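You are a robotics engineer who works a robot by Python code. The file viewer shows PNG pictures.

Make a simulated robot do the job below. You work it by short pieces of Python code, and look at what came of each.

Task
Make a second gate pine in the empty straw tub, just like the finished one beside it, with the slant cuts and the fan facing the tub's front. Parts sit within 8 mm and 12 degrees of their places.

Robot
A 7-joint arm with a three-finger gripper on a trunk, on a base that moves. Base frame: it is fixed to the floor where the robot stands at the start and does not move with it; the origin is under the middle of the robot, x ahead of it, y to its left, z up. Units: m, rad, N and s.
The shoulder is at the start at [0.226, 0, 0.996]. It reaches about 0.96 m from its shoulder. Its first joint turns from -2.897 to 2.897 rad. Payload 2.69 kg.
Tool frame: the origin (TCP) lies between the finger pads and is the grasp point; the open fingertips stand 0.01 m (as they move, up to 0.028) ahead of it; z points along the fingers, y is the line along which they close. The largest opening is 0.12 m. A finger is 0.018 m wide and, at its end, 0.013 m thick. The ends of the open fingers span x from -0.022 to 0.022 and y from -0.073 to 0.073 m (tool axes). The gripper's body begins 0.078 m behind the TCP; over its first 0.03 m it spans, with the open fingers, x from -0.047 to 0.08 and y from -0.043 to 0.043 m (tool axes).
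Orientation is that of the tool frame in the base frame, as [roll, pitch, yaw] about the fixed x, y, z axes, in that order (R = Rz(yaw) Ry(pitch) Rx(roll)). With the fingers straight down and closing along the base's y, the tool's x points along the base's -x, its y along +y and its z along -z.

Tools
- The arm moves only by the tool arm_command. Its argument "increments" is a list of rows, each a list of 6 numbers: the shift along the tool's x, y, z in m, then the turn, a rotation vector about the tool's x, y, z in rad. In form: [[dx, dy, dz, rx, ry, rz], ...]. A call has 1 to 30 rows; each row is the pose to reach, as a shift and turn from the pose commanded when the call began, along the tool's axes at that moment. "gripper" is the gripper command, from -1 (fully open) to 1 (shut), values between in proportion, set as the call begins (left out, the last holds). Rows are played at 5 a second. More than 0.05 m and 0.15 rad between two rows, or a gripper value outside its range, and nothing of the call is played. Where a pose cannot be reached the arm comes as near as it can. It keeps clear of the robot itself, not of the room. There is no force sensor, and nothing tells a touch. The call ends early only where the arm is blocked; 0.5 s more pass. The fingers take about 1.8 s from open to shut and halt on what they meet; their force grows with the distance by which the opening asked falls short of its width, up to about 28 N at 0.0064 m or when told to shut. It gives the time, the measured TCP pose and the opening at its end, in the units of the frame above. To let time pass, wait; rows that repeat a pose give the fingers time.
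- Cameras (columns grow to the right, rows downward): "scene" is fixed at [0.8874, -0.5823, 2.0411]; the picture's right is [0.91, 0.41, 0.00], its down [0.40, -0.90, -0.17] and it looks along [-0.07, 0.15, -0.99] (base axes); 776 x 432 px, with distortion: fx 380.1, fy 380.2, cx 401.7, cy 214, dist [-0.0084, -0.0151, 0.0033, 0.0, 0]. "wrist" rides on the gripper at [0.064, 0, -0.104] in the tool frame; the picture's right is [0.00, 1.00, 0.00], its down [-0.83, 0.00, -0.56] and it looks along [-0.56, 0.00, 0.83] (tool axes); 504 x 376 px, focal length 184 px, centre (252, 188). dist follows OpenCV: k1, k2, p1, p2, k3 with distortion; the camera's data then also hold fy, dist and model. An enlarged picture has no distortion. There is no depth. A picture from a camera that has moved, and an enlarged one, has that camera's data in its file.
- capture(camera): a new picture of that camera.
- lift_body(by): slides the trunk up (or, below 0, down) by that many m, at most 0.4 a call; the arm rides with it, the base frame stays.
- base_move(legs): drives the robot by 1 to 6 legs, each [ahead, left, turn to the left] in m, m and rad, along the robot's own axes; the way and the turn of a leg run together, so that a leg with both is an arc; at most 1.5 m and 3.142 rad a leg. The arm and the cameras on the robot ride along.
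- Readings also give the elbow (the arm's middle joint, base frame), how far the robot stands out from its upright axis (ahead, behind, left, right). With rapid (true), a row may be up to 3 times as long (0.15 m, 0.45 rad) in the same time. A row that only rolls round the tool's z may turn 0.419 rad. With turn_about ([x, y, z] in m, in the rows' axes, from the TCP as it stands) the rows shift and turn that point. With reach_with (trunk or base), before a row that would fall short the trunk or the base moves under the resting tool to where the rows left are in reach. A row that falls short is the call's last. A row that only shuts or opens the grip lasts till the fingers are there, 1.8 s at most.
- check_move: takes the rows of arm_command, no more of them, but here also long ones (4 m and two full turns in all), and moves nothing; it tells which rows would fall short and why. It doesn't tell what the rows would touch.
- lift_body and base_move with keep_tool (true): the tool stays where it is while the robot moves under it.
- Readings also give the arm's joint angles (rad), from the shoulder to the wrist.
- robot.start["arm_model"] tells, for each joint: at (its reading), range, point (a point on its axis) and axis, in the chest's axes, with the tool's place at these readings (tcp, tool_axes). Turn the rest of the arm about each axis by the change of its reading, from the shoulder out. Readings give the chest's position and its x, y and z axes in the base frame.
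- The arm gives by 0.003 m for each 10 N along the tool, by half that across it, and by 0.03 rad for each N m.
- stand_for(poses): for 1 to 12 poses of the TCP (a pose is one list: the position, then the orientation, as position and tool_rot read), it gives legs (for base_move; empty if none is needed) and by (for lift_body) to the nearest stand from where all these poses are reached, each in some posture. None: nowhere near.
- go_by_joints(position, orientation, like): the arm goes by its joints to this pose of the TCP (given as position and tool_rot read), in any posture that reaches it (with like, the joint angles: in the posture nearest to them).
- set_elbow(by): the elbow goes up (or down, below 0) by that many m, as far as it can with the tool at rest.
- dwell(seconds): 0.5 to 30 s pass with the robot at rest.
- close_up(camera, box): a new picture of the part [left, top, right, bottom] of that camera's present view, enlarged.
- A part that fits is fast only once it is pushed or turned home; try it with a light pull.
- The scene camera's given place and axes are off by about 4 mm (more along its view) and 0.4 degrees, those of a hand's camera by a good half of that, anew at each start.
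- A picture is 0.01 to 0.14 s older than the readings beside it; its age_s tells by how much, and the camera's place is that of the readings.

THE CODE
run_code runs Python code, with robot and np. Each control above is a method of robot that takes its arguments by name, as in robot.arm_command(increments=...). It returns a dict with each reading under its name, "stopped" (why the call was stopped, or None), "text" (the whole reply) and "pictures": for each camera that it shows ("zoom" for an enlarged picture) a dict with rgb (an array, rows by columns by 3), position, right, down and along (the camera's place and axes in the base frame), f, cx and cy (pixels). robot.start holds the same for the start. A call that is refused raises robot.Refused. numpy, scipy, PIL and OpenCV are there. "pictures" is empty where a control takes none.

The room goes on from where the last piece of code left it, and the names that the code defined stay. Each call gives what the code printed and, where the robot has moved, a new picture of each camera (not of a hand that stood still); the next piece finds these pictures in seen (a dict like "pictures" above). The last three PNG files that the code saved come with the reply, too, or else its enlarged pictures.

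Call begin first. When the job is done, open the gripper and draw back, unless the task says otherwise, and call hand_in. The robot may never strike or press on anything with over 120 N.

Request:
begin()

```text
The code runs in /workdir/runs/start0.
time: 0.0
position: [0.2062, -0.4293, 1.0709]
tool_rot: [-3.141, -0.001, 3.14]
opening: 0.1203
joint angles: [0.651, 2.005, 1.103, 1.689, 1.049, 1.936, 0.599]
elbow: [0.4608, -0.2199, 1.161]
trunk travel left (down, up): [-0.573, 0.041]
robot x, y, heading: [-0.0027, 0.0024, 0.0]
stands out: [0.529, 0.306, 0.306, 0.512]
chest position: [0.126, 0.0004, 0.995]
chest axes: [[1.0, 0.0, 0.0], [0.0, 1.0, 0.0], [0.0, 0.0, 1.0]]
at 0 s; pictures: scene, wrist
```

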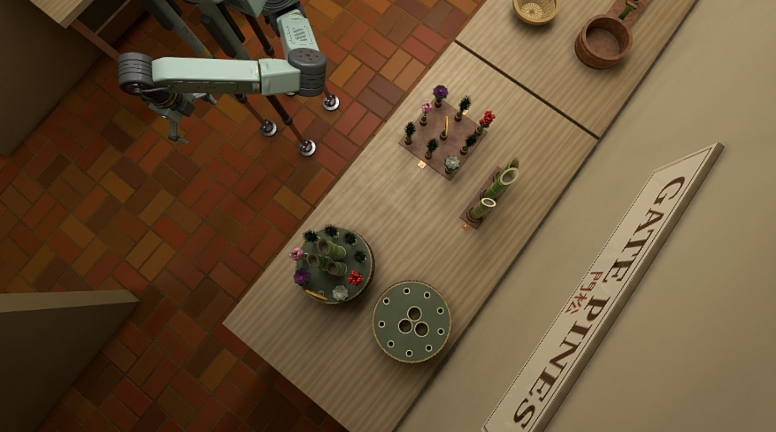

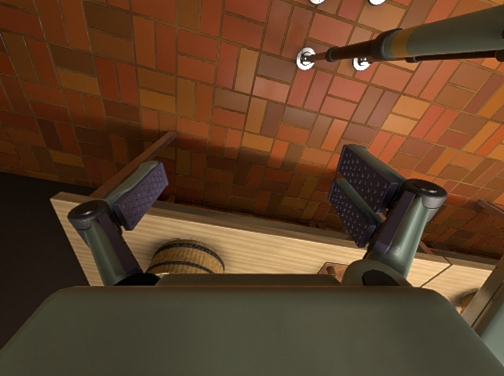

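```python
import json
s=robot.start
for k,v in s.items():
    if k not in('pictures','text'): print(k,v)
for k,v in s['pictures'].items():
    print(k,{a:b for a,b in v.items() if a!='rgb'})
from PIL import Image
def cu(cam,box,name):
    r=robot.close_up(camera=cam,box=box)
    p=r['pictures']['zoom']
    Image.fromarray(p['rgb']).save(name)
    print(name,p['rgb'].shape,{a:b for a,b in p.items() if a!='rgb'})
    return p
z1=cu('scene',[275,210,395,320],'z1.png')
z2=cu('scene',[355,265,475,375],'z2.png')
z3=cu('scene',[385,75,535,240],'z3.png')
```

```text
stopped None
time 0.0
position [0.2062, -0.4293, 1.0709]
tool_rot [-3.141, -0.001, 3.14]
opening 0.1203
joint angles [0.651, 2.005, 1.103, 1.689, 1.049, 1.936, 0.599]
elbow [0.4608, -0.2199, 1.161]
trunk travel left (down, up) [-0.573, 0.041]
robot x, y, heading [-0.0027, 0.0024, 0.0]
stands out [0.529, 0.306, 0.306, 0.512]
chest position [0.126, 0.0004, 0.995]
chest axes [[1.0, 0.0, 0.0], [0.0, 1.0, 0.0], [0.0, 0.0, 1.0]]
arm_model {'at': [0.65031, 2.00486, 1.10235, 1.68913, 1.04824, 1.93557, 0.59865], 'range': [[-2.86234, 2.86234], [-1.15192, 2.16421], [-2.56563, 2.56563], [0.03491, 2.56563], [-2.86234, 2.86234], [-2.00713, 2.00713], [-3.00197, 3.00197]], 'point': [[0.1, 0.0, 0.1], [0.1, 0.0, 0.0], [0.178, -0.0593, 0.0454], [0.3356, -0.2188, 0.1659], [0.2691, -0.3011, 0.2234], [0.0801, -0.4299, 0.3108], [0.0801, -0.4299, 0.2408]], 'axis': [[0.0, 0.0, -1.0], [-0.6055, -0.7959, 0.0], [0.7221, -0.5493, 0.4206], [0.0253, -0.5865, -0.8096], [-0.7718, -0.5262, 0.357], [0.5632, -0.8263, -0.0003], [-0.0005, 0.0, -1.0]], 'slides': [False, False, False, False, False, False, False], 'tcp': [0.08, -0.4299, 0.0754], 'tool_axes': [[-1.0, 0.0004, 0.0005], [0.0004, 1.0, 0.0], [-0.0005, 0.0, -1.0]]}
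scene {'position': array([ 0.8874, -0.5823,  2.0411]), 'right': array([0.9118, 0.4107, 0.    ]), 'down': array([ 0.4048, -0.8987, -0.169 ]), 'along': array([-0.0694,  0.1541, -0.9856]), 'f': 380.1, 'cx': 401.7, 'cy': 214.0, 'fy': 380.2, 'dist': array([-0.0084, -0.0151,  0.0033,  0.    ,  0.    ]), 'model': 'radial', 'age_s': 0.033}
wrist {'position': array([ 0.1422, -0.4297,  1.1748]), 'right': array([-0.0046,  1.    , -0.0016]), 'down': array([0.8311, 0.0048, 0.556 ]), 'along': array([ 0.556 ,  0.0013, -0.8312]), 'f': 183.5, 'cx': 252.0, 'cy': 188.0, 'age_s': 0.037}
z1.png (436, 776, 3) {'position': array([ 0.8874, -0.5823,  2.0411]), 'right': array([0.9118, 0.4107, 0.    ]), 'down': array([ 0.4048, -0.8987, -0.169 ]), 'along': array([-0.0694,  0.1541, -0.9856]), 'f': 1507.3, 'cx': 652.5, 'cy': 16.4, 'age_s': 0.033}
z2.png (436, 776, 3) {'position': array([ 0.8874, -0.5823,  2.0411]), 'right': array([0.9118, 0.4107, 0.    ]), 'down': array([ 0.4048, -0.8987, -0.169 ]), 'along': array([-0.0694,  0.1541, -0.9856]), 'f': 1511.0, 'cx': 335.0, 'cy': -202.4, 'age_s': 0.033}
z3.png (436, 776, 3) {'position': array([ 0.8874, -0.5823,  2.0411]), 'right': array([0.9118, 0.4107, 0.    ]), 'down': array([ 0.4048, -0.8987, -0.169 ]), 'along': array([-0.0694,  0.1541, -0.9856]), 'f': 997.9, 'cx': 233.9, 'cy': 367.8, 'age_s': 0.033}
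at 0 s; pictures: z1.png, z2.png, z3.png
```

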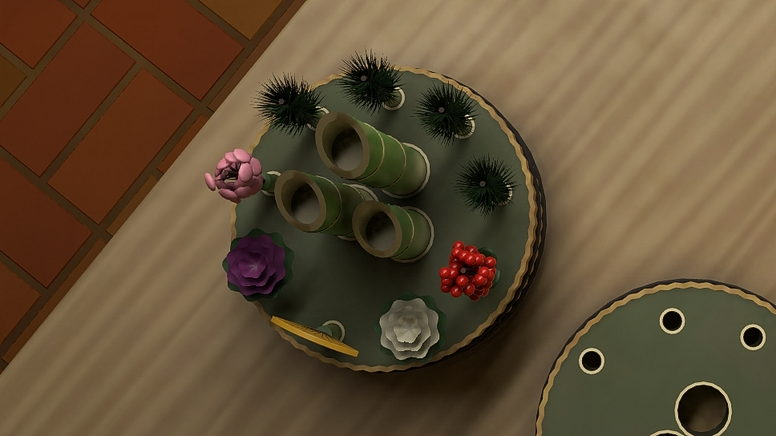

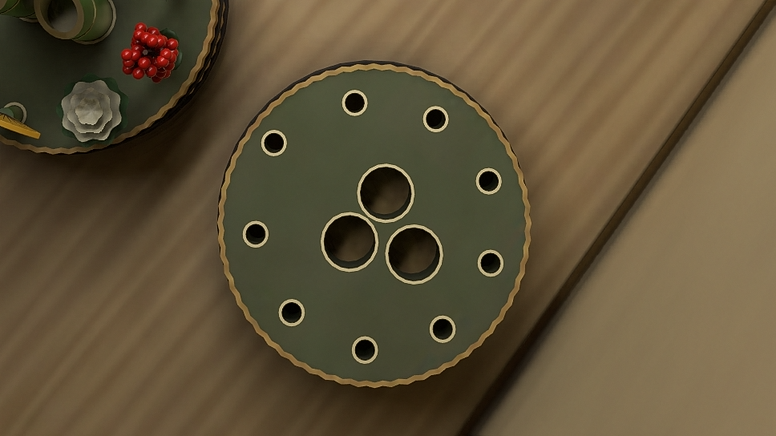

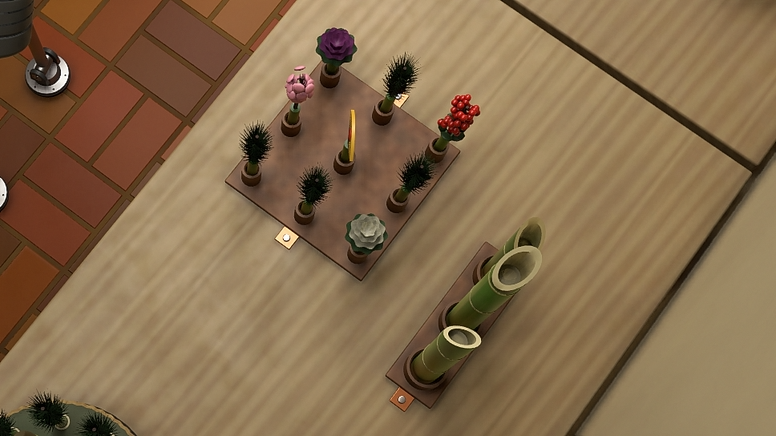

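```python
z4=cu('scene',[285,220,380,310],'z4.png')
z5=cu('scene',[392,80,502,185],'z5.png')
z6=cu('scene',[450,150,530,235],'z6.png')
```

```text
z4.png (436, 776, 3) {'position': array([ 0.8874, -0.5823,  2.0411]), 'right': array([0.9118, 0.4107, 0.    ]), 'down': array([ 0.4048, -0.8987, -0.169 ]), 'along': array([-0.0694,  0.1541, -0.9856]), 'f': 1843.2, 'cx': 723.6, 'cy': -28.5, 'age_s': 0.033}
z5.png (436, 776, 3) {'position': array([ 0.8874, -0.5823,  2.0411]), 'right': array([0.9118, 0.4107, 0.    ]), 'down': array([ 0.4048, -0.8987, -0.169 ]), 'along': array([-0.0694,  0.1541, -0.9856]), 'f': 1566.7, 'cx': 200.4, 'cy': 555.5, 'age_s': 0.033}
z6.png (436, 776, 3) {'position': array([ 0.8874, -0.5823,  2.0411]), 'right': array([0.9118, 0.4107, 0.    ]), 'down': array([ 0.4048, -0.8987, -0.169 ]), 'along': array([-0.0694,  0.1541, -0.9856]), 'f': 1944.9, 'cx': -65.0, 'cy': 328.9, 'age_s': 0.033}
at 0 s; pictures: z4.png, z5.png, z6.png
```

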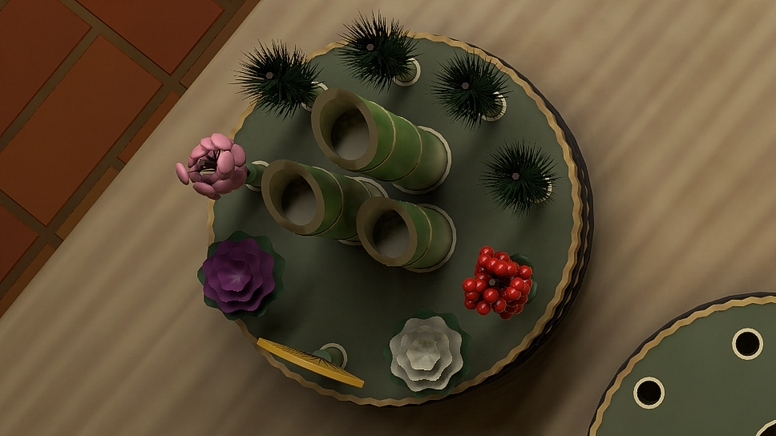

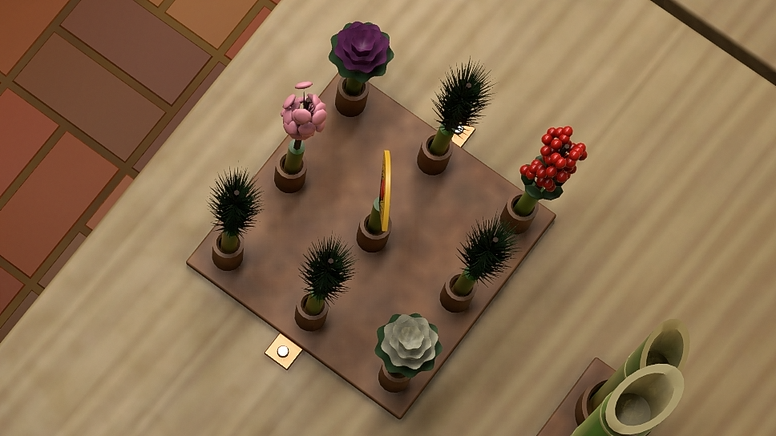

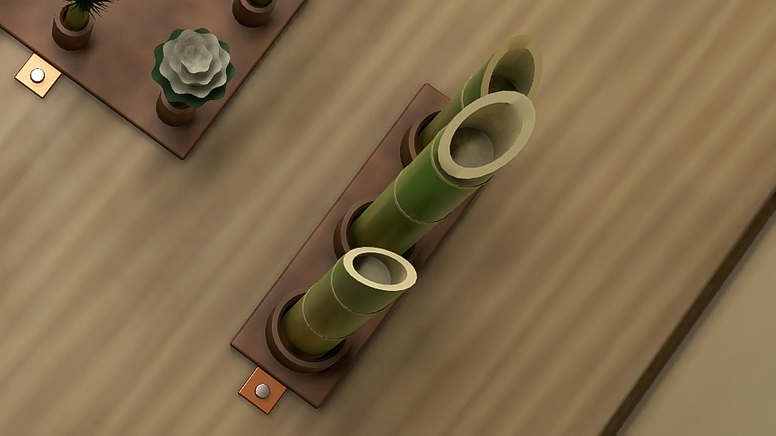

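```python
import cv2
from scipy.spatial.transform import Rotation as Rot
np.set_printoptions(precision=4,suppress=True,linewidth=150)
def ray(p,u,v):
    if 'dist' in p and p['dist'] is not None:
        K=np.array([[p['f'],0,p['cx']],[0,p.get('fy',p['f']),p['cy']],[0,0,1]])
        x,y=cv2.undistortPoints(np.array([[[u,v]]],float),K,np.array(p['dist'],float))[0,0]
    else:
        x=(u-p['cx'])/p['f'];y=(v-p['cy'])/p['f']
    d=np.array(p['along'])+x*np.array(p['right'])+y*np.array(p['down'])
    return np.array(p['position']),d/np.linalg.norm(d)
def bp(p,u,v,z):
    o,d=ray(p,u,v); return o+d*(z-o[2])/d[2]
def proj(p,X):
    X=np.atleast_2d(X)-np.array(p['position'])
    c=np.stack([X@p['right'],X@p['down'],X@p['along']],1)
    if 'dist' in p:
        K=np.array([[p['f'],0,p['cx']],[0,p.get('fy',p['f']),p['cy']],[0,0,1]])
        return cv2.projectPoints(c,np.zeros(3),np.zeros(3),K,np.array(p['dist'],float))[0][:,0]
    return np.stack([p['cx']+p['f']*c[:,0]/c[:,2],p['cy']+p['f']*c[:,1]/c[:,2]],1)
def tri(obs):
    A=np.zeros((3,3));b=np.zeros(3);R=[]
    for p,u,v in obs:
        o,d=ray(p,u,v);M=np.eye(3)-np.outer(d,d);A+=M;b+=M@o;R.append((o,M))
    X=np.linalg.solve(A,b)
    return X,[round(float(np.linalg.norm(M@(X-o))),4) for o,M in R]
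S=s['pictures']['scene'];W=s['pictures']['wrist']
print(tri([(S,222,322),(W,51,197)]))
for z in (0.7,0.8):
  for n,uv in dict(corner=(222,322),edge=(490,0),edge2=(455,40),far=(600,138),far2=(390,430),model=(333,265),tub=(412,321),rack=(443,135),bam=(485,200)).items():
    print(z,n,bp(S,*uv,z))
for uv in [(307,149),(268,128),(331,102)]: print(bp(S,*uv,0))
```

```text
(array([ 0.4228, -0.9376,  0.8013]), [0.0012, 0.0012])
0.7 corner [ 0.3858 -0.9656  0.7   ]
0.7 edge [0.7576 0.5667 0.7   ]
0.7 edge2 [0.6991 0.3432 0.7   ]
0.7 far [1.3485 0.1945 0.7   ]
0.7 far2 [ 1.0513 -1.0392  0.7   ]
0.7 model [ 0.6481 -0.6361  0.7   ]
0.7 tub [ 0.9769 -0.6955  0.7   ]
0.7 rack [ 0.8105 -0.0375  0.7   ]
0.7 bam [ 1.0457 -0.2024  0.7   ]
0.8 corner [ 0.4232 -0.937   0.8   ]
0.8 edge [0.7673 0.4811 0.8   ]
0.8 edge2 [0.7131 0.2742 0.8   ]
0.8 far [1.3141 0.1366 0.8   ]
0.8 far2 [ 1.0391 -1.0051  0.8   ]
0.8 model [ 0.6659 -0.6321  0.8   ]
0.8 tub [ 0.9703 -0.6871  0.8   ]
0.8 rack [ 0.8162 -0.0781  0.8   ]
0.8 bam [ 1.0339 -0.2307  0.8   ]
[ 0.1054 -0.1432  0.    ]
[-0.1542 -0.1219  0.    ]
[0.1035 0.1669 0.    ]
at 0 s; pictures: none, as the robot has not moved
```

```python
holes_px=[(355,102),(435,118),(488,181),(490,263),(442,329),(365,349),(292,312),(255,234),(273,142)]
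big_px=[(386,193),(349,242),(414,254)]
H=np.array([bp(z2,*uv,0.91) for uv in holes_px]);B=np.array([bp(z2,*uv,0.91) for uv in big_px])
A=np.c_[2*H[:,:2],np.ones(9)];sol=np.linalg.lstsq(A,(H[:,:2]**2).sum(1),rcond=None)[0];c=sol[:2]
print('c',c)
for h in np.r_[H,B]:
    d=h[:2]-c;print(h,round(np.linalg.norm(d),4),round(np.degrees(np.arctan2(d[1],d[0])),1))
for uv in [(137,297),(0,295),(0,400),(120,55),(0,0)]: print(uv,bp(S,*uv,0),bp(S,*uv,0.8))

AM=s['arm_model']
def fk(q,allp=False):
    R=np.eye(3);t=np.zeros(3);pts=[];axs=[]
    for i in range(7):
        p=np.array(AM['point'][i]);a=np.array(AM['axis'][i]);a=a/np.linalg.norm(a)
        pts.append(R@p+t);axs.append(R@a)
        Ri=Rot.from_rotvec(a*(q[i]-AM['at'][i])).as_matrix()
        t=R@(p-Ri@p)+t;R=R@Ri
    P=R@np.array(AM['tcp'])+t;Rt=R@np.array(AM['tool_axes']).T
    return (P,Rt,np.array(pts),np.array(axs)) if allp else (P,Rt)
print(fk(np.zeros(7),True))
Image.fromarray(S['rgb'][:200,100:400]).resize((900,600),Image.BICUBIC).save('a.png')
```

```text
c [ 0.9613 -0.6783]
[ 0.9143 -0.6062  0.91  ] 0.0861 123.1
[ 0.9724 -0.5926  0.91  ] 0.0864 82.6
[ 1.0256 -0.6179  0.91  ] 0.0882 43.2
[ 1.0496 -0.6701  0.91  ] 0.0887 5.3
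[ 1.0363 -0.7261  0.91  ] 0.0889 -32.6
[ 0.9915 -0.7613  0.91  ] 0.0883 -70.0
[ 0.9334 -0.7596  0.91  ] 0.086 -108.9
[ 0.8866 -0.7214  0.91  ] 0.0863 -150.0
[ 0.8713 -0.657   0.91  ] 0.0925 166.7
[ 0.9613 -0.6561  0.91  ] 0.0221 89.9
[ 0.9509 -0.6986  0.91  ] 0.0228 -117.2
[ 0.9971 -0.6869  0.91  ] 0.0368 -13.6
(137, 297) [-0.352  -1.2413  0.    ] [ 0.1338 -0.983   0.8   ]
(0, 295) [-1.0649 -1.5576  0.    ] [-0.2997 -1.1753  0.8   ]
(0, 400) [-0.7713 -2.0175  0.    ] [-0.1212 -1.455   0.8   ]
(120, 55) [-1.1927 -0.0702  0.    ] [-0.3774 -0.2709  0.8   ]
(0, 0) [-2.1969 -0.0387  0.    ] [-0.988  -0.2518  0.8   ]
(array([ 0.1001, -0.    , -0.9555]), array([[-1.    ,  0.0001, -0.    ],
       [ 0.0001,  1.    , -0.0001],
       [ 0.    , -0.0001, -1.    ]]), array([[ 0.1   ,  0.    ,  0.1   ],
       [ 0.1   ,  0.    ,  0.    ],
       [ 0.1   ,  0.    , -0.108 ],
       [ 0.1353,  0.    , -0.3601],
       [ 0.1001,  0.    , -0.4752],
       [ 0.1001,  0.    , -0.7201],
       [ 0.1002,  0.    , -0.7901]]), array([[ 0.    ,  0.    , -1.    ],
       [-0.0001, -1.    ,  0.    ],
       [ 0.    ,  0.    , -1.    ],
       [-0.0001, -1.    ,  0.    ],
       [ 0.0001, -0.0001, -1.    ],
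       [-0.0001, -1.    ,  0.0001],
       [-0.    , -0.0001, -1.    ]]))
at 0 s; pictures: a.png
```

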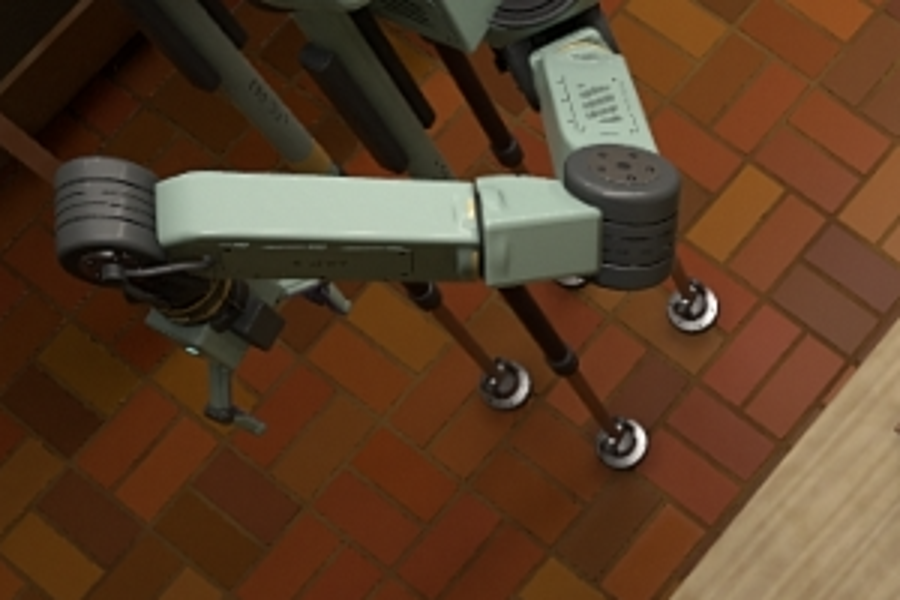

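```python
from scipy.optimize import least_squares
RNG=np.array(AM['range'])
last=dict(s)
def upd(r):
    global last
    if 'position' in r: last=r
    return r
def R_of(rpy): return Rot.from_euler('xyz',rpy).as_matrix()
def rpy_of(R): return Rot.from_matrix(R).as_euler('xyz')
def Rt(psi,phi,top=True):
    psi=np.radians(psi);phi=np.radians(phi)
    z=np.array([np.cos(phi)*np.cos(psi),np.cos(phi)*np.sin(psi),-np.sin(phi)])
    x=np.array([np.sin(phi)*np.cos(psi),np.sin(phi)*np.sin(psi),np.cos(phi)])
    if not top: x=-x
    return np.stack([x,np.cross(z,x),z],1)
def chest():
    return np.array(last['chest position']),np.array(last['chest axes']).T
def ik(P,R,q0=None,ch=None,w=0.003):
    cp,cR=ch if ch is not None else chest()
    Pc=cR.T@(np.array(P)-cp);Rc=cR.T@R
    if q0 is None:q0=np.array(last['joint angles'])
    q0=np.clip(q0,RNG[:,0]+0.011,RNG[:,1]-0.011)
    def f(q):
        p,r=fk(q)
        return np.r_[p-Pc,0.3*Rot.from_matrix(r@Rc.T).as_rotvec(),w*(q-q0)]
    o=least_squares(f,q0,bounds=(RNG[:,0]+0.01,RNG[:,1]-0.01),max_nfev=60)
    e=np.linalg.norm(o.fun[:6]);pts=fk(o.x,True)[2]@cR.T+cp
    return o.x,e,pts
def ikall(P,R,n=12,ch=None,seed=0):
    rg=np.random.default_rng(seed);out=[]
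    for i in range(n):
        q0=np.array(last['joint angles']) if i==0 else rg.uniform(RNG[:,0],RNG[:,1])
        q,e,pts=ik(P,R,q0,ch,w=0.0005)
        if e<0.002: out.append((q,pts[3],np.min(np.minimum(q-RNG[:,0],RNG[:,1]-q))))
    return out
for q,el,m in ikall([0.55,-0.2,1.1],Rt(10,0)): print(q,el,round(m,2))
```

```text
[ 0.7051  0.7681  0.4839  2.5457 -1.8817  1.9179  0.0014] [ 0.423  -0.1888  0.7578] 0.02
[ 2.5118  1.7135 -1.2094  2.5459  2.8523 -0.1264  2.2438] [-0.0411 -0.2352  1.0586] 0.01
[ 0.6035  0.8107  0.5811  2.5457 -1.9185  1.997  -0.0278] [ 0.4466 -0.1752  0.7683] 0.01
[ 0.9005  0.7138  0.2956  2.5457 -1.8265  1.7811  0.0428] [ 0.3803 -0.2107  0.7449] 0.02
[-1.0704 -0.9872  2.3115  2.5458 -1.5604  0.8964  0.1511] [ 0.0984 -0.2873  0.8165] 0.02
[ 1.3202  0.6882 -0.1109  2.5457 -1.7384  1.5162  0.0997] [ 0.2932 -0.2465  0.7392] 0.02
[ 2.4778  1.6273 -1.184   2.5458 -0.8353  0.178  -0.3743] [-0.0364 -0.2464  1.0286] 0.02
[ 1.944   0.8876 -0.7105  2.5458  1.5382 -1.0392 -2.992 ] [ 0.1395 -0.2838  0.7885] 0.01
[ 2.0987  1.013  -0.8553  2.5458 -1.5491  0.8619  0.1504] [ 0.089  -0.2876  0.8241] 0.02
at 0 s; pictures: none, as the robot has not moved
```

```python
P=[0.62,-0.25,1.15];R=Rt(0,10)
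for q,el,m in ikall(P,R,n=25): print(q,el,round(m,2))
```

```text
[ 2.4177  2.1542 -1.1307  2.3053  2.5222 -0.0709  2.8965] [ 0.0283 -0.2171  1.2059] 0.01
[ 0.7599  1.021   0.2155  2.3052 -2.2458  1.9971  0.0193] [ 0.4564 -0.229   0.8363] 0.01
[-0.4248  2.1531  1.1301  2.3052 -0.9393 -1.9475  1.3862] [0.5056 0.0918 1.2056] 0.01
[-0.4254  2.1541  1.1303  2.3053 -0.9401 -1.9465  1.3854] [0.5054 0.0919 1.2059] 0.01
[ 0.9498  1.0001  0.0422  2.3052 -2.138   1.8652  0.1201] [ 0.4122 -0.2624  0.8302] 0.14
[ 1.0368  0.9999 -0.0374  2.3052 -2.0952  1.8026  0.1594] [ 0.3911 -0.2761  0.8301] 0.2
[ 1.0165  0.9993 -0.0188  2.3051  1.0367 -1.817  -2.9912] [ 0.396  -0.273   0.8299] 0.01
[ 2.1407  1.6855 -0.9845  2.3053 -1.598   0.585   0.5043] [ 0.059  -0.3148  1.0556] 0.26
[ 2.368   2.0659 -1.1122  2.3053 -1.2081  0.1521  0.303 ] [ 0.0268 -0.2385  1.1798] 0.1
[-0.4254  2.1542  1.1303  2.3052 -0.9402 -1.9464  1.3854] [0.5054 0.0919 1.2059] 0.01
[ 2.4177  2.1542 -1.1305  2.3051 -0.6178  0.0714 -0.2466] [ 0.0282 -0.2171  1.2059] 0.01
[-0.3931  2.097   1.1191  2.305   2.2458  1.9971 -1.7143] [0.5186 0.0873 1.1892] 0.01
[ 0.7601  1.021   0.2154  2.3052 -2.2458  1.997   0.0193] [ 0.4564 -0.229   0.8363] 0.01
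[-0.4252  2.1542  1.1303  2.305   2.2014  1.9468 -1.7561] [0.5054 0.0918 1.2059] 0.01
[-0.393   2.0966  1.119   2.3052 -0.8954 -1.9971  1.4275] [0.5187 0.0874 1.1891] 0.01
at 0 s; pictures: none, as the robot has not moved
```

```python
P=[0.52,-0.30,1.22];R=Rt(0,15)
q,e,pts=ik(P,R,np.array([2.14,1.69,-0.98,2.3,-1.6,0.585,0.5]));print(q,e,pts[3],pts[5])
try:
    r=upd(robot.go_by_joints(position=P,orientation=list(rpy_of(R)),like=list(q)));print(r['text'])
except robot.Refused as ex: print('refused',ex)
```

```text
[ 2.1956  1.5872 -0.6828  2.0983 -1.1523  0.9929  0.1178] 5.204509865551483e-05 [ 0.0338 -0.3043  1.0283] [ 0.2926 -0.3     1.2809]
refused it found no way there; nothing moved
at 0 s; pictures: scene, wrist
```

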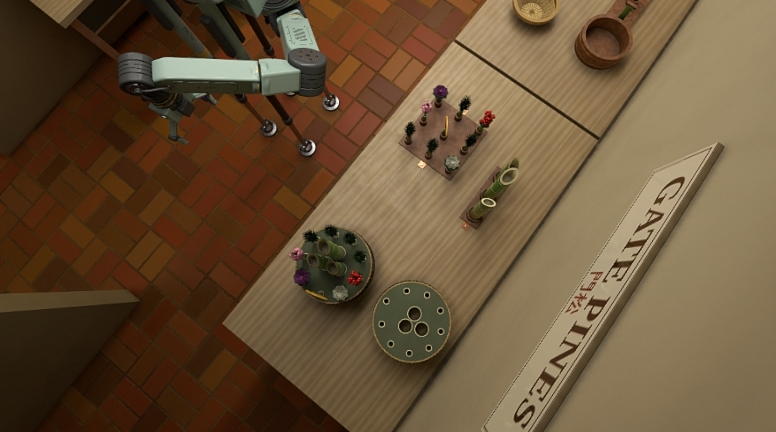

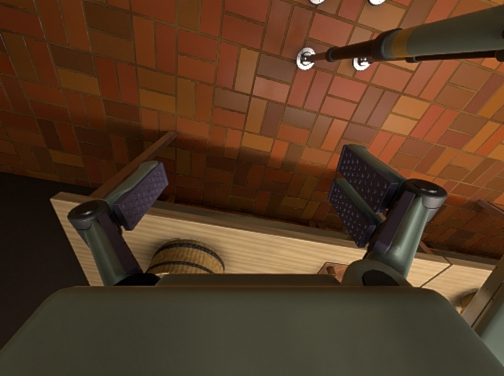

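```python
qa=np.array(last['joint angles']);qb=q.copy()
cp,cR=chest()
for t_ in np.linspace(0,1,9):
    qq=qa+(qb-qa)*t_;p,r_,pts,_=fk(qq,True)
    print(round(t_,2),'tcp',cR@p+cp,'elbow',cR@pts[3]+cp,'wrist',cR@pts[5]+cp,'z',cR@r_[:,2])
```

```text
0.0 tcp [ 0.206  -0.4296  1.0702] elbow [ 0.4614 -0.2186  1.1609] wrist [ 0.2058 -0.4296  1.3056] z [ 0.0006  0.     -1.    ]
0.12 tcp [ 0.0644 -0.3325  1.1335] elbow [ 0.4221 -0.2611  1.1501] wrist [ 0.1413 -0.3638  1.3537] z [-0.3266  0.1329 -0.9358]
0.25 tcp [ 0.0101 -0.1918  1.2098] elbow [ 0.3761 -0.2961  1.1381] wrist [ 0.1192 -0.2921  1.3927] z [-0.4635  0.4259 -0.777 ]
0.38 tcp [ 0.0514 -0.06    1.2807] elbow [ 0.3248 -0.3227  1.1245] wrist [ 0.134  -0.2323  1.4182] z [-0.3512  0.7318 -0.5841]
0.5 tcp [0.1643 0.0174 1.3302] elbow [ 0.2692 -0.3402  1.1091] wrist [ 0.1735 -0.1969  1.4271] z [-0.0392  0.9104 -0.4118]
0.62 tcp [0.3052 0.0181 1.3482] elbow [ 0.2106 -0.3479  1.0918] wrist [ 0.2223 -0.191   1.4175] z [ 0.3522  0.8884 -0.2944]
0.75 tcp [ 0.4289 -0.053   1.3325] elbow [ 0.1505 -0.3449  1.0725] wrist [ 0.2652 -0.2125  1.389 ] z [ 0.6952  0.6776 -0.24  ]
0.88 tcp [ 0.504  -0.1702  1.2871] elbow [ 0.0908 -0.3305  1.0513] wrist [ 0.2907 -0.2529  1.3426] z [ 0.9061  0.3512 -0.2357]
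1.0 tcp [ 0.52 -0.3   1.22] elbow [ 0.0338 -0.3043  1.0283] wrist [ 0.2926 -0.3     1.2809] z [ 0.9659 -0.0001 -0.2588]
at 0 s; pictures: none, as the robot has not moved
```

```python
def cur(): return np.array(last['position']),R_of(last['tool_rot'])
def rows_for(way,step=0.04,astep=0.13,start=None):
    P0,R0=start if start is not None else cur()
    rows=[];Pa,Ra=P0,R0
    for P,R in way:
        P=np.array(P,float);R=Ra if R is None else R
        rv=Rot.from_matrix(Ra.T@R).as_rotvec()
        n=max(1,int(np.ceil(max(np.linalg.norm(P-Pa)/step,np.linalg.norm(rv)/astep)-1e-9)))
        for i in range(1,n+1):
            p=Pa+(P-Pa)*i/n;r=Ra@Rot.from_rotvec(rv*i/n).as_matrix()
            rows.append((p,r))
        Pa,Ra=P,R
    return rows
def rel(rows,base):
    P0,R0=base
    return [[float(x) for x in np.r_[R0.T@(p-P0),Rot.from_matrix(R0.T@r).as_rotvec()]] for p,r in rows]
def check(way):
    rows=rows_for(way,step=0.15,astep=0.45)
    r=robot.check_move(increments=rel(rows,cur()));print(r['text']);return r
def status():
    print('t',last.get('time'),'P',np.array(last['position']),'rpy',np.array(last['tool_rot']),'open',last['opening'],'\n q',np.array(last['joint angles']),'elbow',last['elbow'],'chest',last['chest position'],'stopped',last.get('stopped'))
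def go(way,step=0.04,astep=0.13,grip=None,hold=0,quiet=False,**kw):
    rows=rows_for(way,step,astep)
    rows+= [rows[-1]]*hold
    while rows:
        base=cur();n=0
        while n<min(30,len(rows)) and np.linalg.norm(Rot.from_matrix(base[1].T@rows[n][1]).as_rotvec())<2.8: n+=1
        a=dict(increments=rel(rows[:n],base),**kw)
        if grip is not None:a['gripper']=grip
        r=upd(robot.arm_command(**a))
        err=np.linalg.norm(np.array(r['position'])-rows[n-1][0])
        rows=rows[n:]
        if r['stopped'] or err>0.012:
            print('!!',r['text']);break
    if not quiet: status()
    return r
P1=[0.42,-0.36,1.12]
check([(P1,Rt(180,90)),(P1,Rt(90,90)),(P1,Rt(0,90)),([0.52,-0.30,1.22],Rt(0,15))])
check([(P1,Rt(180,90)),(P1,Rt(-90,90)),(P1,Rt(0,90)),([0.52,-0.30,1.22],Rt(0,15))])
```

```text
would fall short: row 7, 8, 9, 10, 11, 12, 13 (row 7: joint 6, 7 at its end (1 is at the shoulder); short by 0.002 m and 0.07 rad; another posture of the arm reaches the last pose; with reach_with the robot looks for a place from which the rows are in reach)
would fall short: row 10, 11, 12, 13 (row 10: joint 6, 7 at its end (1 is at the shoulder); short by 0.001 m and 1.257 rad; another posture of the arm reaches the last pose; with reach_with the robot looks for a place from which the rows are in reach)
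at 0 s; pictures: scene, wrist
```

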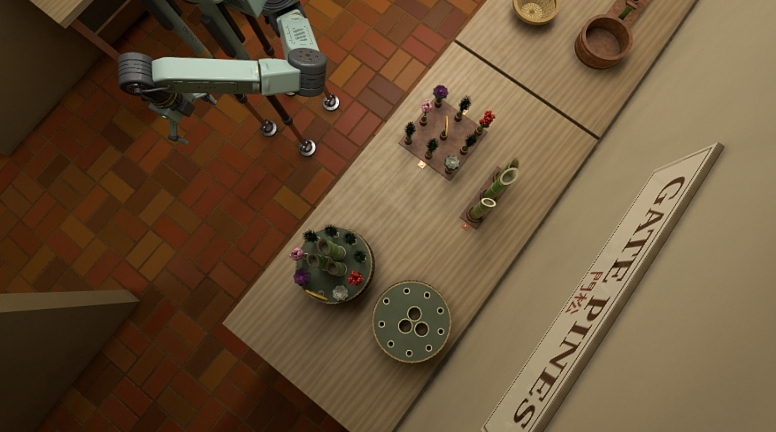

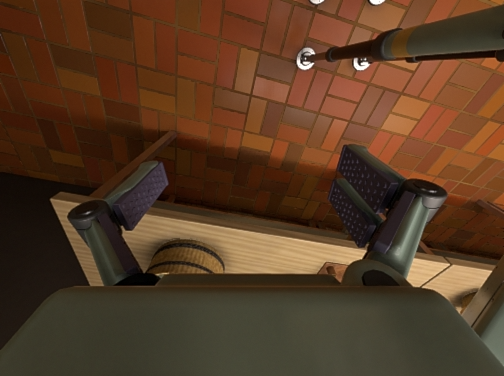

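```python
def pose_of(qq):
    cp,cR=chest();p,r_=fk(np.array(qq));return cR@p+cp,cR@r_
def showpath(qs,n=4):
    cp,cR=chest()
    for a,b in zip(qs[:-1],qs[1:]):
        for t_ in np.linspace(0,1,n+1)[1:]:
            qq=np.array(a)+(np.array(b)-np.array(a))*t_;p,r_,pts,_=fk(qq,True)
            print(round(t_,2),'tcp',(cR@p+cp).round(2),'elbow',(cR@pts[3]+cp).round(2),'wrist',(cR@pts[5]+cp).round(2),'z',(cR@r_[:,2]).round(2))
qs=[qa,[0.9,1.6,0.8,1.7,0.8,0.6,0.5],[1.45,1.15,0.1,1.7,-0.3,0.0,0.3],[1.9,1.3,-0.5,1.9,-1.2,0.6,0.2],qb]
showpath(qs)
```

```text
0.25 tcp [ 0.1  -0.45  1.09] elbow [ 0.46 -0.24  1.13] wrist [ 0.2  -0.43  1.3 ] z [-0.43 -0.09 -0.9 ]
0.5 tcp [ 0.02 -0.46  1.15] elbow [ 0.45 -0.26  1.1 ] wrist [ 0.21 -0.43  1.3 ] z [-0.78 -0.11 -0.62]
0.75 tcp [-0.02 -0.46  1.24] elbow [ 0.44 -0.28  1.06] wrist [ 0.21 -0.44  1.29] z [-0.97 -0.11 -0.21]
1.0 tcp [-0.01 -0.47  1.34] elbow [ 0.43 -0.3   1.03] wrist [ 0.21 -0.44  1.28] z [-0.97 -0.12  0.23]
0.25 tcp [ 0.03 -0.43  1.43] elbow [ 0.39 -0.32  0.99] wrist [ 0.22 -0.44  1.29] z [-0.8   0.04  0.6 ]
0.5 tcp [ 0.1  -0.43  1.48] elbow [ 0.35 -0.34  0.96] wrist [ 0.23 -0.45  1.28] z [-0.52  0.05  0.85]
0.75 tcp [ 0.18 -0.48  1.48] elbow [ 0.31 -0.34  0.92] wrist [ 0.24 -0.46  1.25] z [-0.24 -0.08  0.97]
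1.0 tcp [ 0.23 -0.55  1.44] elbow [ 0.26 -0.34  0.88] wrist [ 0.24 -0.48  1.21] z [-0.06 -0.3   0.95]
0.25 tcp [ 0.28 -0.47  1.47] elbow [ 0.23 -0.35  0.89] wrist [ 0.25 -0.45  1.24] z [ 0.12 -0.07  0.99]
0.5 tcp [ 0.35 -0.41  1.47] elbow [ 0.2  -0.35  0.91] wrist [ 0.26 -0.43  1.25] z [0.38 0.08 0.92]
0.75 tcp [ 0.43 -0.38  1.43] elbow [ 0.16 -0.35  0.92] wrist [ 0.27 -0.41  1.26] z [0.66 0.13 0.74]
1.0 tcp [ 0.49 -0.38  1.36] elbow [ 0.13 -0.34  0.93] wrist [ 0.29 -0.4   1.25] z [0.87 0.06 0.48]
0.25 tcp [ 0.51 -0.35  1.34] elbow [ 0.1  -0.34  0.95] wrist [ 0.28 -0.37  1.26] z [0.94 0.09 0.32]
0.5 tcp [ 0.52 -0.33  1.31] elbow [ 0.08 -0.33  0.98] wrist [ 0.28 -0.35  1.28] z [0.99 0.08 0.13]
0.75 tcp [ 0.52 -0.31  1.27] elbow [ 0.05 -0.32  1.  ] wrist [ 0.29 -0.32  1.28] z [ 1.    0.05 -0.06]
1.0 tcp [ 0.52 -0.3   1.22] elbow [ 0.03 -0.3   1.03] wrist [ 0.29 -0.3   1.28] z [ 0.97 -0.   -0.26]
at 0 s; pictures: none, as the robot has not moved
```

```python
def goq(qq):
    P,R=pose_of(qq)
    try:
        r=upd(robot.go_by_joints(position=[float(x) for x in P],orientation=[float(x) for x in rpy_of(R)],like=[float(x) for x in qq]));status();return True
    except robot.Refused as ex: print('refused',ex);return False
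for qq in qs[1:]:
    if not goq(qq):break
```

```text
t 2.4 P [-0.0132 -0.4723  1.3354] rpy [-0.248 -1.334  0.38 ] open 0.1203 
 q [ 0.674  1.916  1.101  1.695 -0.178  0.483  1.225] elbow [0.4654, -0.2345, 1.1306] chest [0.1261, -0.0018, 0.9939] stopped None
refused it found no way there; nothing moved
at 2 s; pictures: scene, wrist
```

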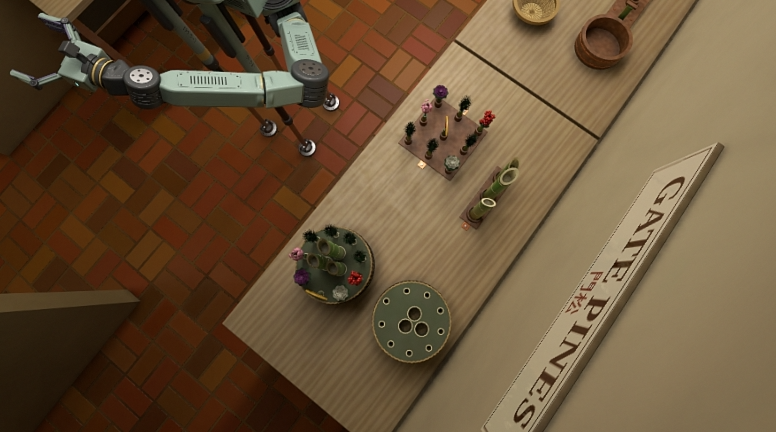

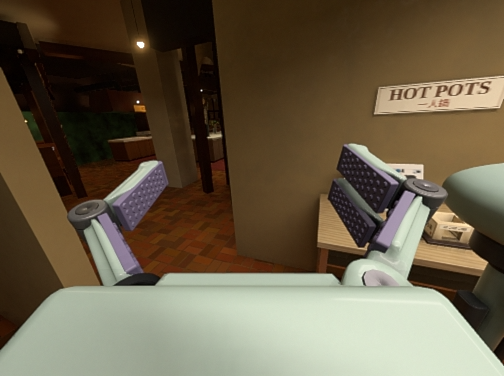

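```python
P0,R0=cur();print(R0)
check([([0.1,-0.65,1.33],Rt(-130,-10)),([0.3,-0.68,1.33],Rt(-80,0)),([0.5,-0.52,1.33],Rt(-35,5)),([0.55,-0.33,1.28],Rt(0,10))])
```

```text
[[ 0.2179 -0.138  -0.9662]
 [ 0.087   0.9888 -0.1216]
 [ 0.9721 -0.0576  0.2274]]
would fall short: row 8 (row 8: joint 2, 6 at its end (1 is at the shoulder); short by 0.098 m and 0.297 rad; another posture of the arm reaches the last pose; with reach_with the robot looks for a place from which the rows are in reach)
at 2 s; pictures: scene, wrist
```

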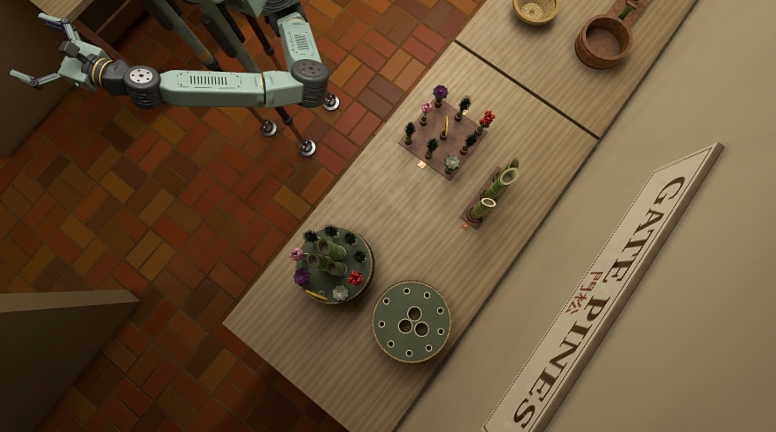

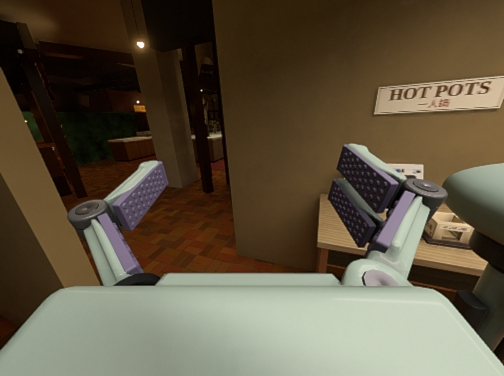

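```python
go([([0.1,-0.65,1.33],Rt(-130,-10)),([0.25,-0.70,1.30],Rt(-90,0))])
r=upd(robot.set_elbow(by=-0.35));print(r['text'])
```

```text
t 6.6 P [ 0.2527 -0.7003  1.3019] rpy [ 1.373 -1.563  0.202] open 0.1203 
 q [ 0.654  1.929  1.103  1.585  2.388  0.925 -1.028] elbow [0.4716, -0.2272, 1.1363] chest [0.1256, -0.0007, 0.9965] stopped None
time: 8.3
position: [0.2512, -0.7009, 1.2989]
tool_rot: [2.193, -1.569, -0.621]
opening: 0.1203
joint angles: [1.159, 1.494, 0.428, 1.529, 2.787, 1.302, -0.356]
elbow: [0.359, -0.3363, 0.9802]
out of reach, approached as far as the arm can: row 1
trunk travel left (down, up): [-0.573, 0.041]
robot x, y, heading: [-0.0027, 0.0024, 0.0]
stands out: [0.43, 0.306, 0.306, 0.711]
chest position: [0.1261, 0.0002, 0.9737]
chest axes: [[1.0, 0.0, 0.0001], [0.0, 1.0, 0.0001], [-0.0001, -0.0001, 1.0]]
at 8 s; pictures: scene, wrist
```

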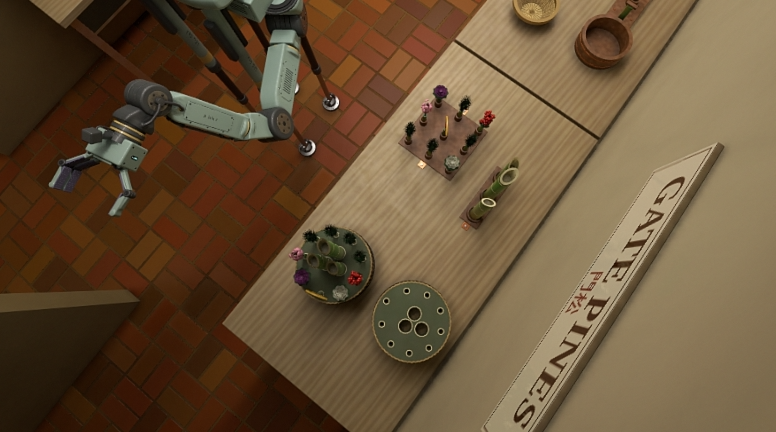

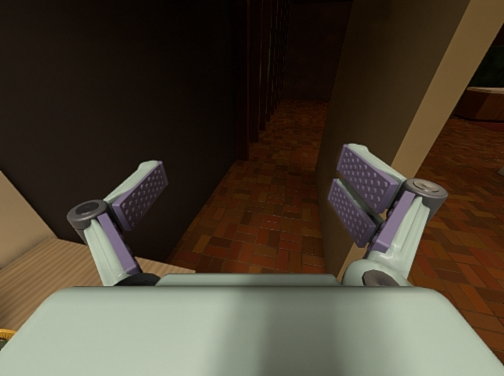

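```python
r=upd(robot.set_elbow(by=0.12));status()
way=[([0.5,-0.58,1.32],Rt(-62,0)),([0.66,-0.35,1.32],Rt(-40,5)),([0.70,-0.1,1.25],Rt(-15,10))]
r=check(way)
```

```text
t 9.7 P [ 0.253  -0.702   1.3004] rpy [ 0.904 -1.569  0.672] open 0.1203 
 q [ 0.735  1.859  0.984  1.531  2.405  1.005 -0.88 ] elbow [0.4593, -0.2488, 1.0977] chest [0.1258, 0.0003, 0.975] stopped None
every row is in reach
at 10 s; pictures: scene, wrist
```

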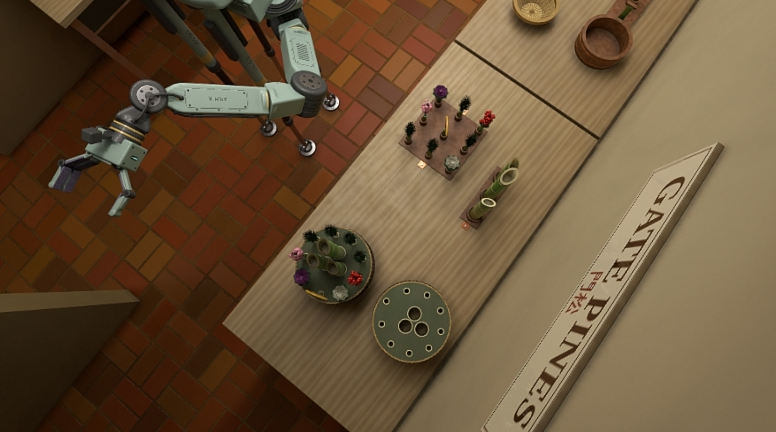

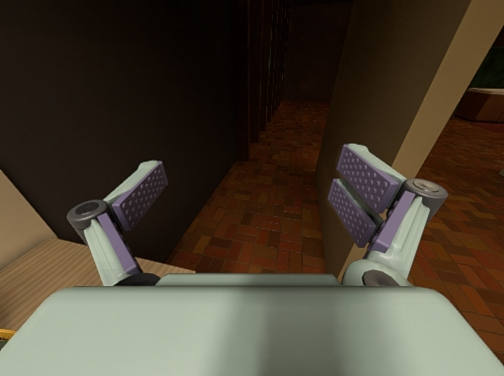

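```python
r=go([([0.45,-0.55,1.32],Rt(-55,5))])
```

```text
t 11.6 P [ 0.4471 -0.5496  1.3175] rpy [-3.126 -1.48  -0.983] open 0.1203 
 q [ 0.36   1.969  0.869  1.744  2.403  1.522 -1.016] elbow [0.5156, -0.14, 1.1349] chest [0.1257, 0.0003, 0.975] stopped None
at 12 s; pictures: scene, wrist
```

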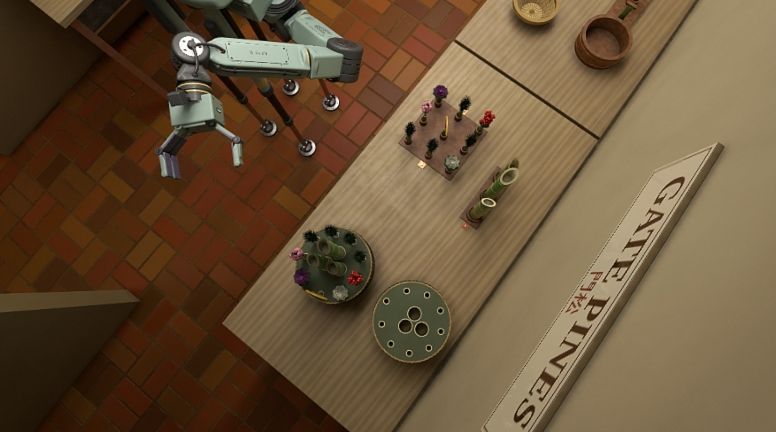

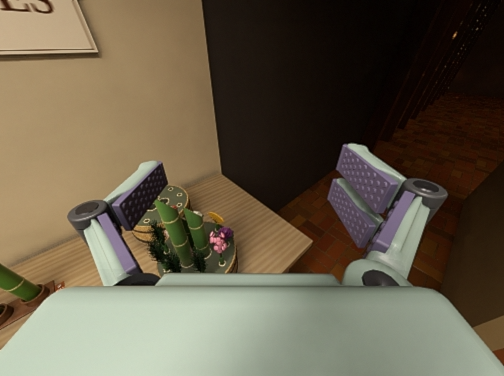

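```python
w1=cu('wrist',[125,175,265,280],'w1.png')
```

```text
w1.png (376, 504, 3) {'position': array([ 0.3913, -0.4697,  1.3907]), 'right': array([-0.8226, -0.5685,  0.0021]), 'down': array([-0.3587,  0.5159, -0.7779]), 'along': array([ 0.4412, -0.6407, -0.6284]), 'f': 656.9, 'cx': 456.1, 'cy': 46.6, 'age_s': 0.045}
at 12 s; pictures: w1.png
```

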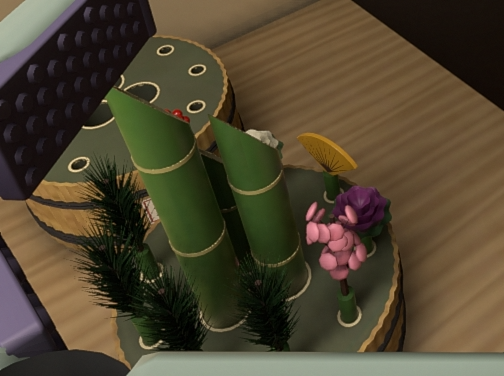

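```python
print('plum ring',tri([(w1,349,316),(z4,258,175)]))
print('tall tip',tri([(w1,110,88),(z4,345,90)]))
print('mid tip',tri([(w1,209,115),(z4,297,161)]))
for uv in [(165,50),(197,70),(196,107),(79,164)]:
    best=min([(tri([(w1,*uv),(z2,*h)])[1][0],i) for i,h in enumerate(holes_px)])
    print(uv,[(i,tri([(w1,*uv),(z2,*h)])) for i,h in enumerate(holes_px) if tri([(w1,*uv),(z2,*h)])[1][0]<0.004])
r=go([([0.66,-0.35,1.32],Rt(-40,5)),([0.70,-0.1,1.25],Rt(-15,15))])
```

```text
plum ring (array([ 0.6032, -0.6365,  0.9215]), [0.0003, 0.0003])
tall tip (array([ 0.6827, -0.5734,  1.159 ]), [0.0018, 0.0018])
mid tip (array([ 0.667 , -0.6135,  1.1163]), [0.0004, 0.0004])
(165, 50) [(5, (array([ 0.9912, -0.759 ,  0.9179]), [0.0011, 0.0011])), (7, (array([ 0.8871, -0.7092,  0.9999]), [0.0012, 0.0012]))]
(197, 70) [(6, (array([ 0.9335, -0.7575,  0.9174]), [0.001, 0.001]))]
(196, 107) [(5, (array([ 1.0012, -0.7766,  0.8082]), [0.0008, 0.0008])), (7, (array([ 0.8869, -0.7195,  0.9172]), [0.0011, 0.0011]))]
(79, 164) [(0, (array([ 0.914 , -0.6062,  0.9177]), [0.0002, 0.0002]))]
t 15.1 P [ 0.6991 -0.1001  1.2488] rpy [ 3.133 -1.309 -0.247] open 0.1203 
 q [-0.707  1.721  0.564  2.084  2.11   1.7   -0.867] elbow [0.5071, 0.2144, 1.0569] chest [0.1251, -0.0007, 0.9721] stopped None
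at 15 s; pictures: scene, wrist
```

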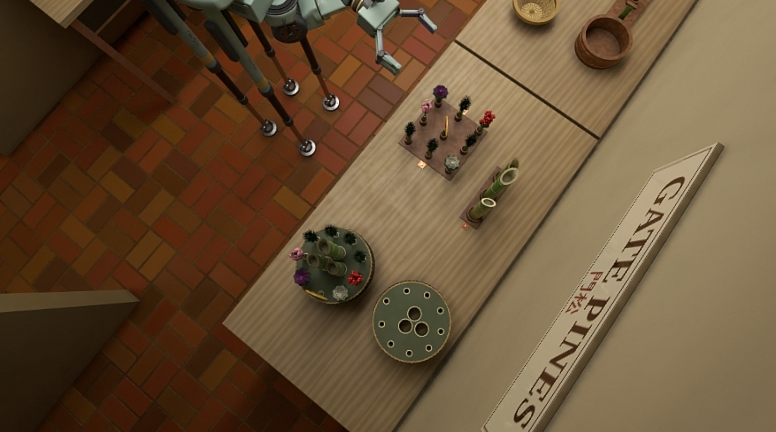

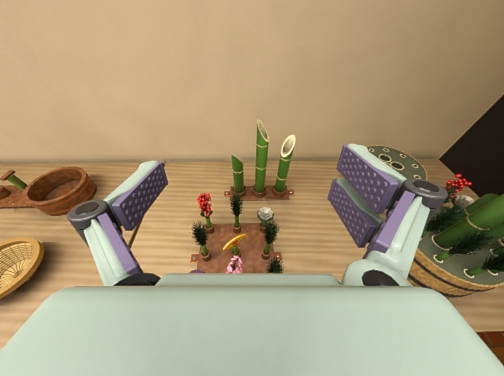

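```python
w2=cu('wrist',[200,112,320,202],'w2.png')
w3=cu('wrist',[180,185,300,275],'w3.png')
r=upd(robot.base_move(legs=[[-0.2,0.05,0]]));print(r['text'])
way=[([0.60,-0.02,1.0],Rt(-14,-5))]
r=check(way)
```

```text
w2.png (376, 504, 3) {'position': array([ 0.6191, -0.0776,  1.338 ]), 'right': array([-0.253 , -0.9675,  0.0073]), 'down': array([-0.7277,  0.1854, -0.6603]), 'along': array([ 0.6376, -0.1724, -0.751 ]), 'f': 766.4, 'cx': 218.6, 'cy': 317.5, 'age_s': 0.05}
w3.png (376, 504, 3) {'position': array([ 0.6191, -0.0776,  1.338 ]), 'right': array([-0.253 , -0.9675,  0.0073]), 'down': array([-0.7277,  0.1854, -0.6603]), 'along': array([ 0.6376, -0.1724, -0.751 ]), 'f': 766.4, 'cx': 302.1, 'cy': 12.5, 'age_s': 0.05}
time: 16.9
position: [0.4948, -0.0499, 1.2503]
tool_rot: [3.129, -1.309, -0.243]
opening: 0.1203
joint angles: [-0.705, 1.721, 0.564, 2.084, 2.11, 1.702, -0.867]
elbow: [0.3016, 0.265, 1.0565]
trunk travel left (down, up): [-0.549, 0.064]
robot x, y, heading: [-0.201, 0.0531, 0.0]
stands out: [0.729, 0.306, 0.306, 0.306]
chest position: [-0.0761, 0.051, 0.972]
chest axes: [[1.0, 0.0, 0.0002], [0.0, 1.0, 0.0], [-0.0002, 0.0, 1.0]]
would fall short: row 2 (row 2: joint 5 at its end (1 is at the shoulder); short by 0.045 m and 0.052 rad; another posture of the arm reaches the last pose; with reach_with the robot looks for a place from which the rows are in reach)
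at 17 s; pictures: scene, wrist, w2.png, w3.png
```

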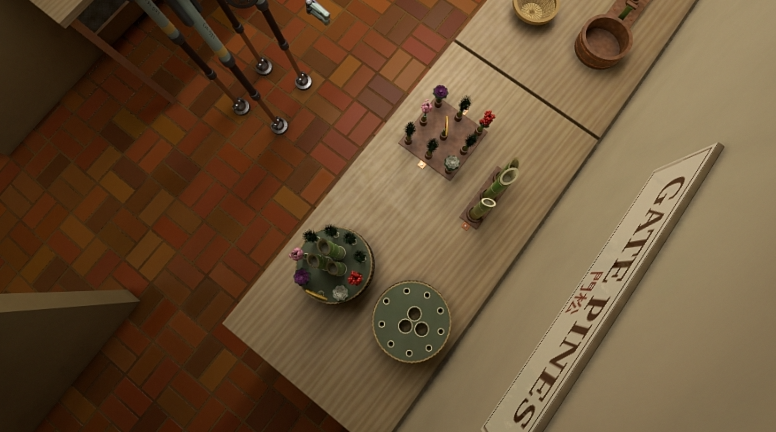

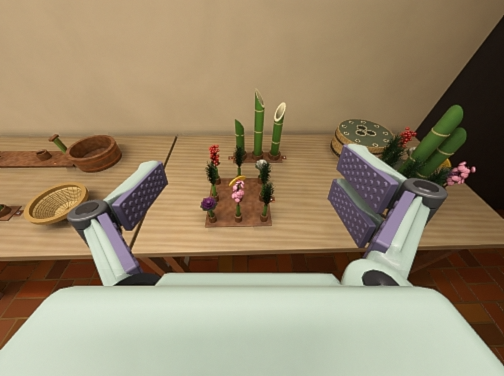

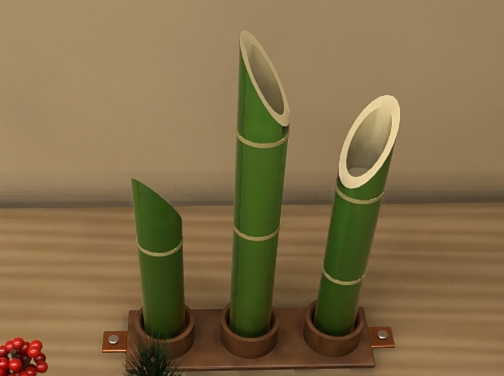

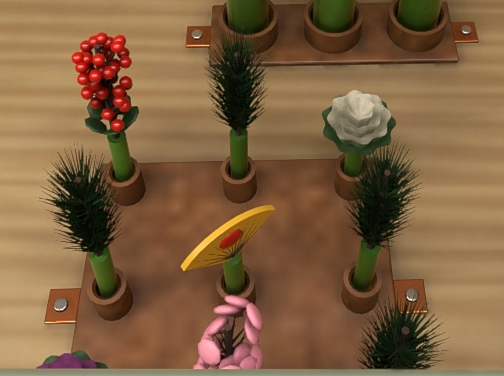

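```python
wA=seen['wrist']
r=upd(robot.lift_body(by=-0.25));status()
way=[([0.60,-0.06,0.94],Rt(-5,-8))]
r=check(way)
```

```text
t 20.6 P [ 0.4961 -0.0483  1.0003] rpy [ 3.129 -1.309 -0.243] open 0.1203 
 q [-0.709  1.719  0.565  2.086  2.11   1.7   -0.869] elbow [0.3015, 0.2643, 0.8075] chest [-0.0779, 0.0504, 0.7236] stopped None
every row is in reach
at 21 s; pictures: scene, wrist
```

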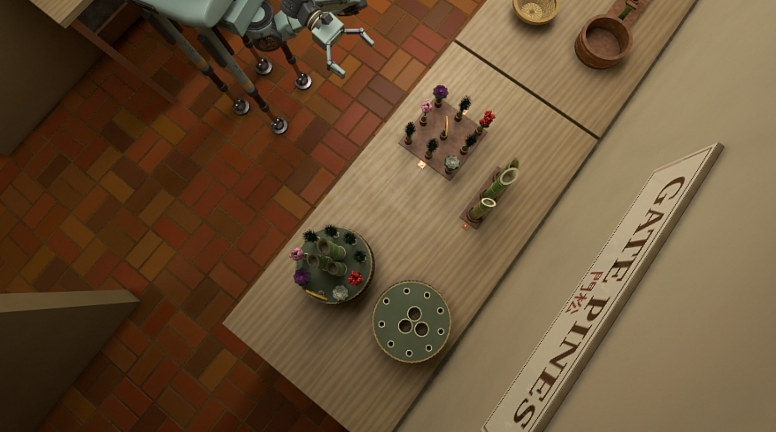

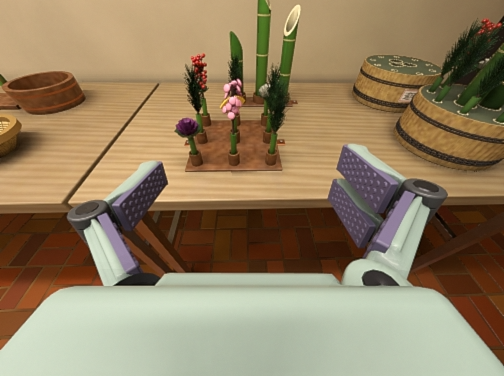

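```python
wB=seen['wrist']
w4=cu('wrist',[160,40,330,180],'w4.png')
w5=cu('wrist',[345,10,504,175],'w5.png')
r=go([([0.60,-0.13,0.93],Rt(0,-8))])
```

```text
w4.png (376, 504, 3) {'position': array([ 0.4144, -0.0253,  1.0885]), 'right': array([-0.2514, -0.9679,  0.0081]), 'down': array([-0.7299,  0.1841, -0.6584]), 'along': array([ 0.6357, -0.1714, -0.7527]), 'f': 492.7, 'cx': 270.8, 'cy': 397.5, 'age_s': 0.027}
w5.png (376, 504, 3) {'position': array([ 0.4144, -0.0253,  1.0885]), 'right': array([-0.2514, -0.9679,  0.0081]), 'down': array([-0.7299,  0.1841, -0.6584]), 'along': array([ 0.6357, -0.1714, -0.7527]), 'f': 418.1, 'cx': -70.3, 'cy': 405.6, 'age_s': 0.027}
t 22.3 P [ 0.5975 -0.1299  0.9302] rpy [-0.007 -1.432 -3.134] open 0.1203 
 q [-0.623  1.854  1.239  2.086  2.864  1.52  -1.44 ] elbow [0.3225, 0.2234, 0.8325] chest [-0.078, 0.0513, 0.7225] stopped None
at 22 s; pictures: scene, wrist, w4.png, w5.png
```

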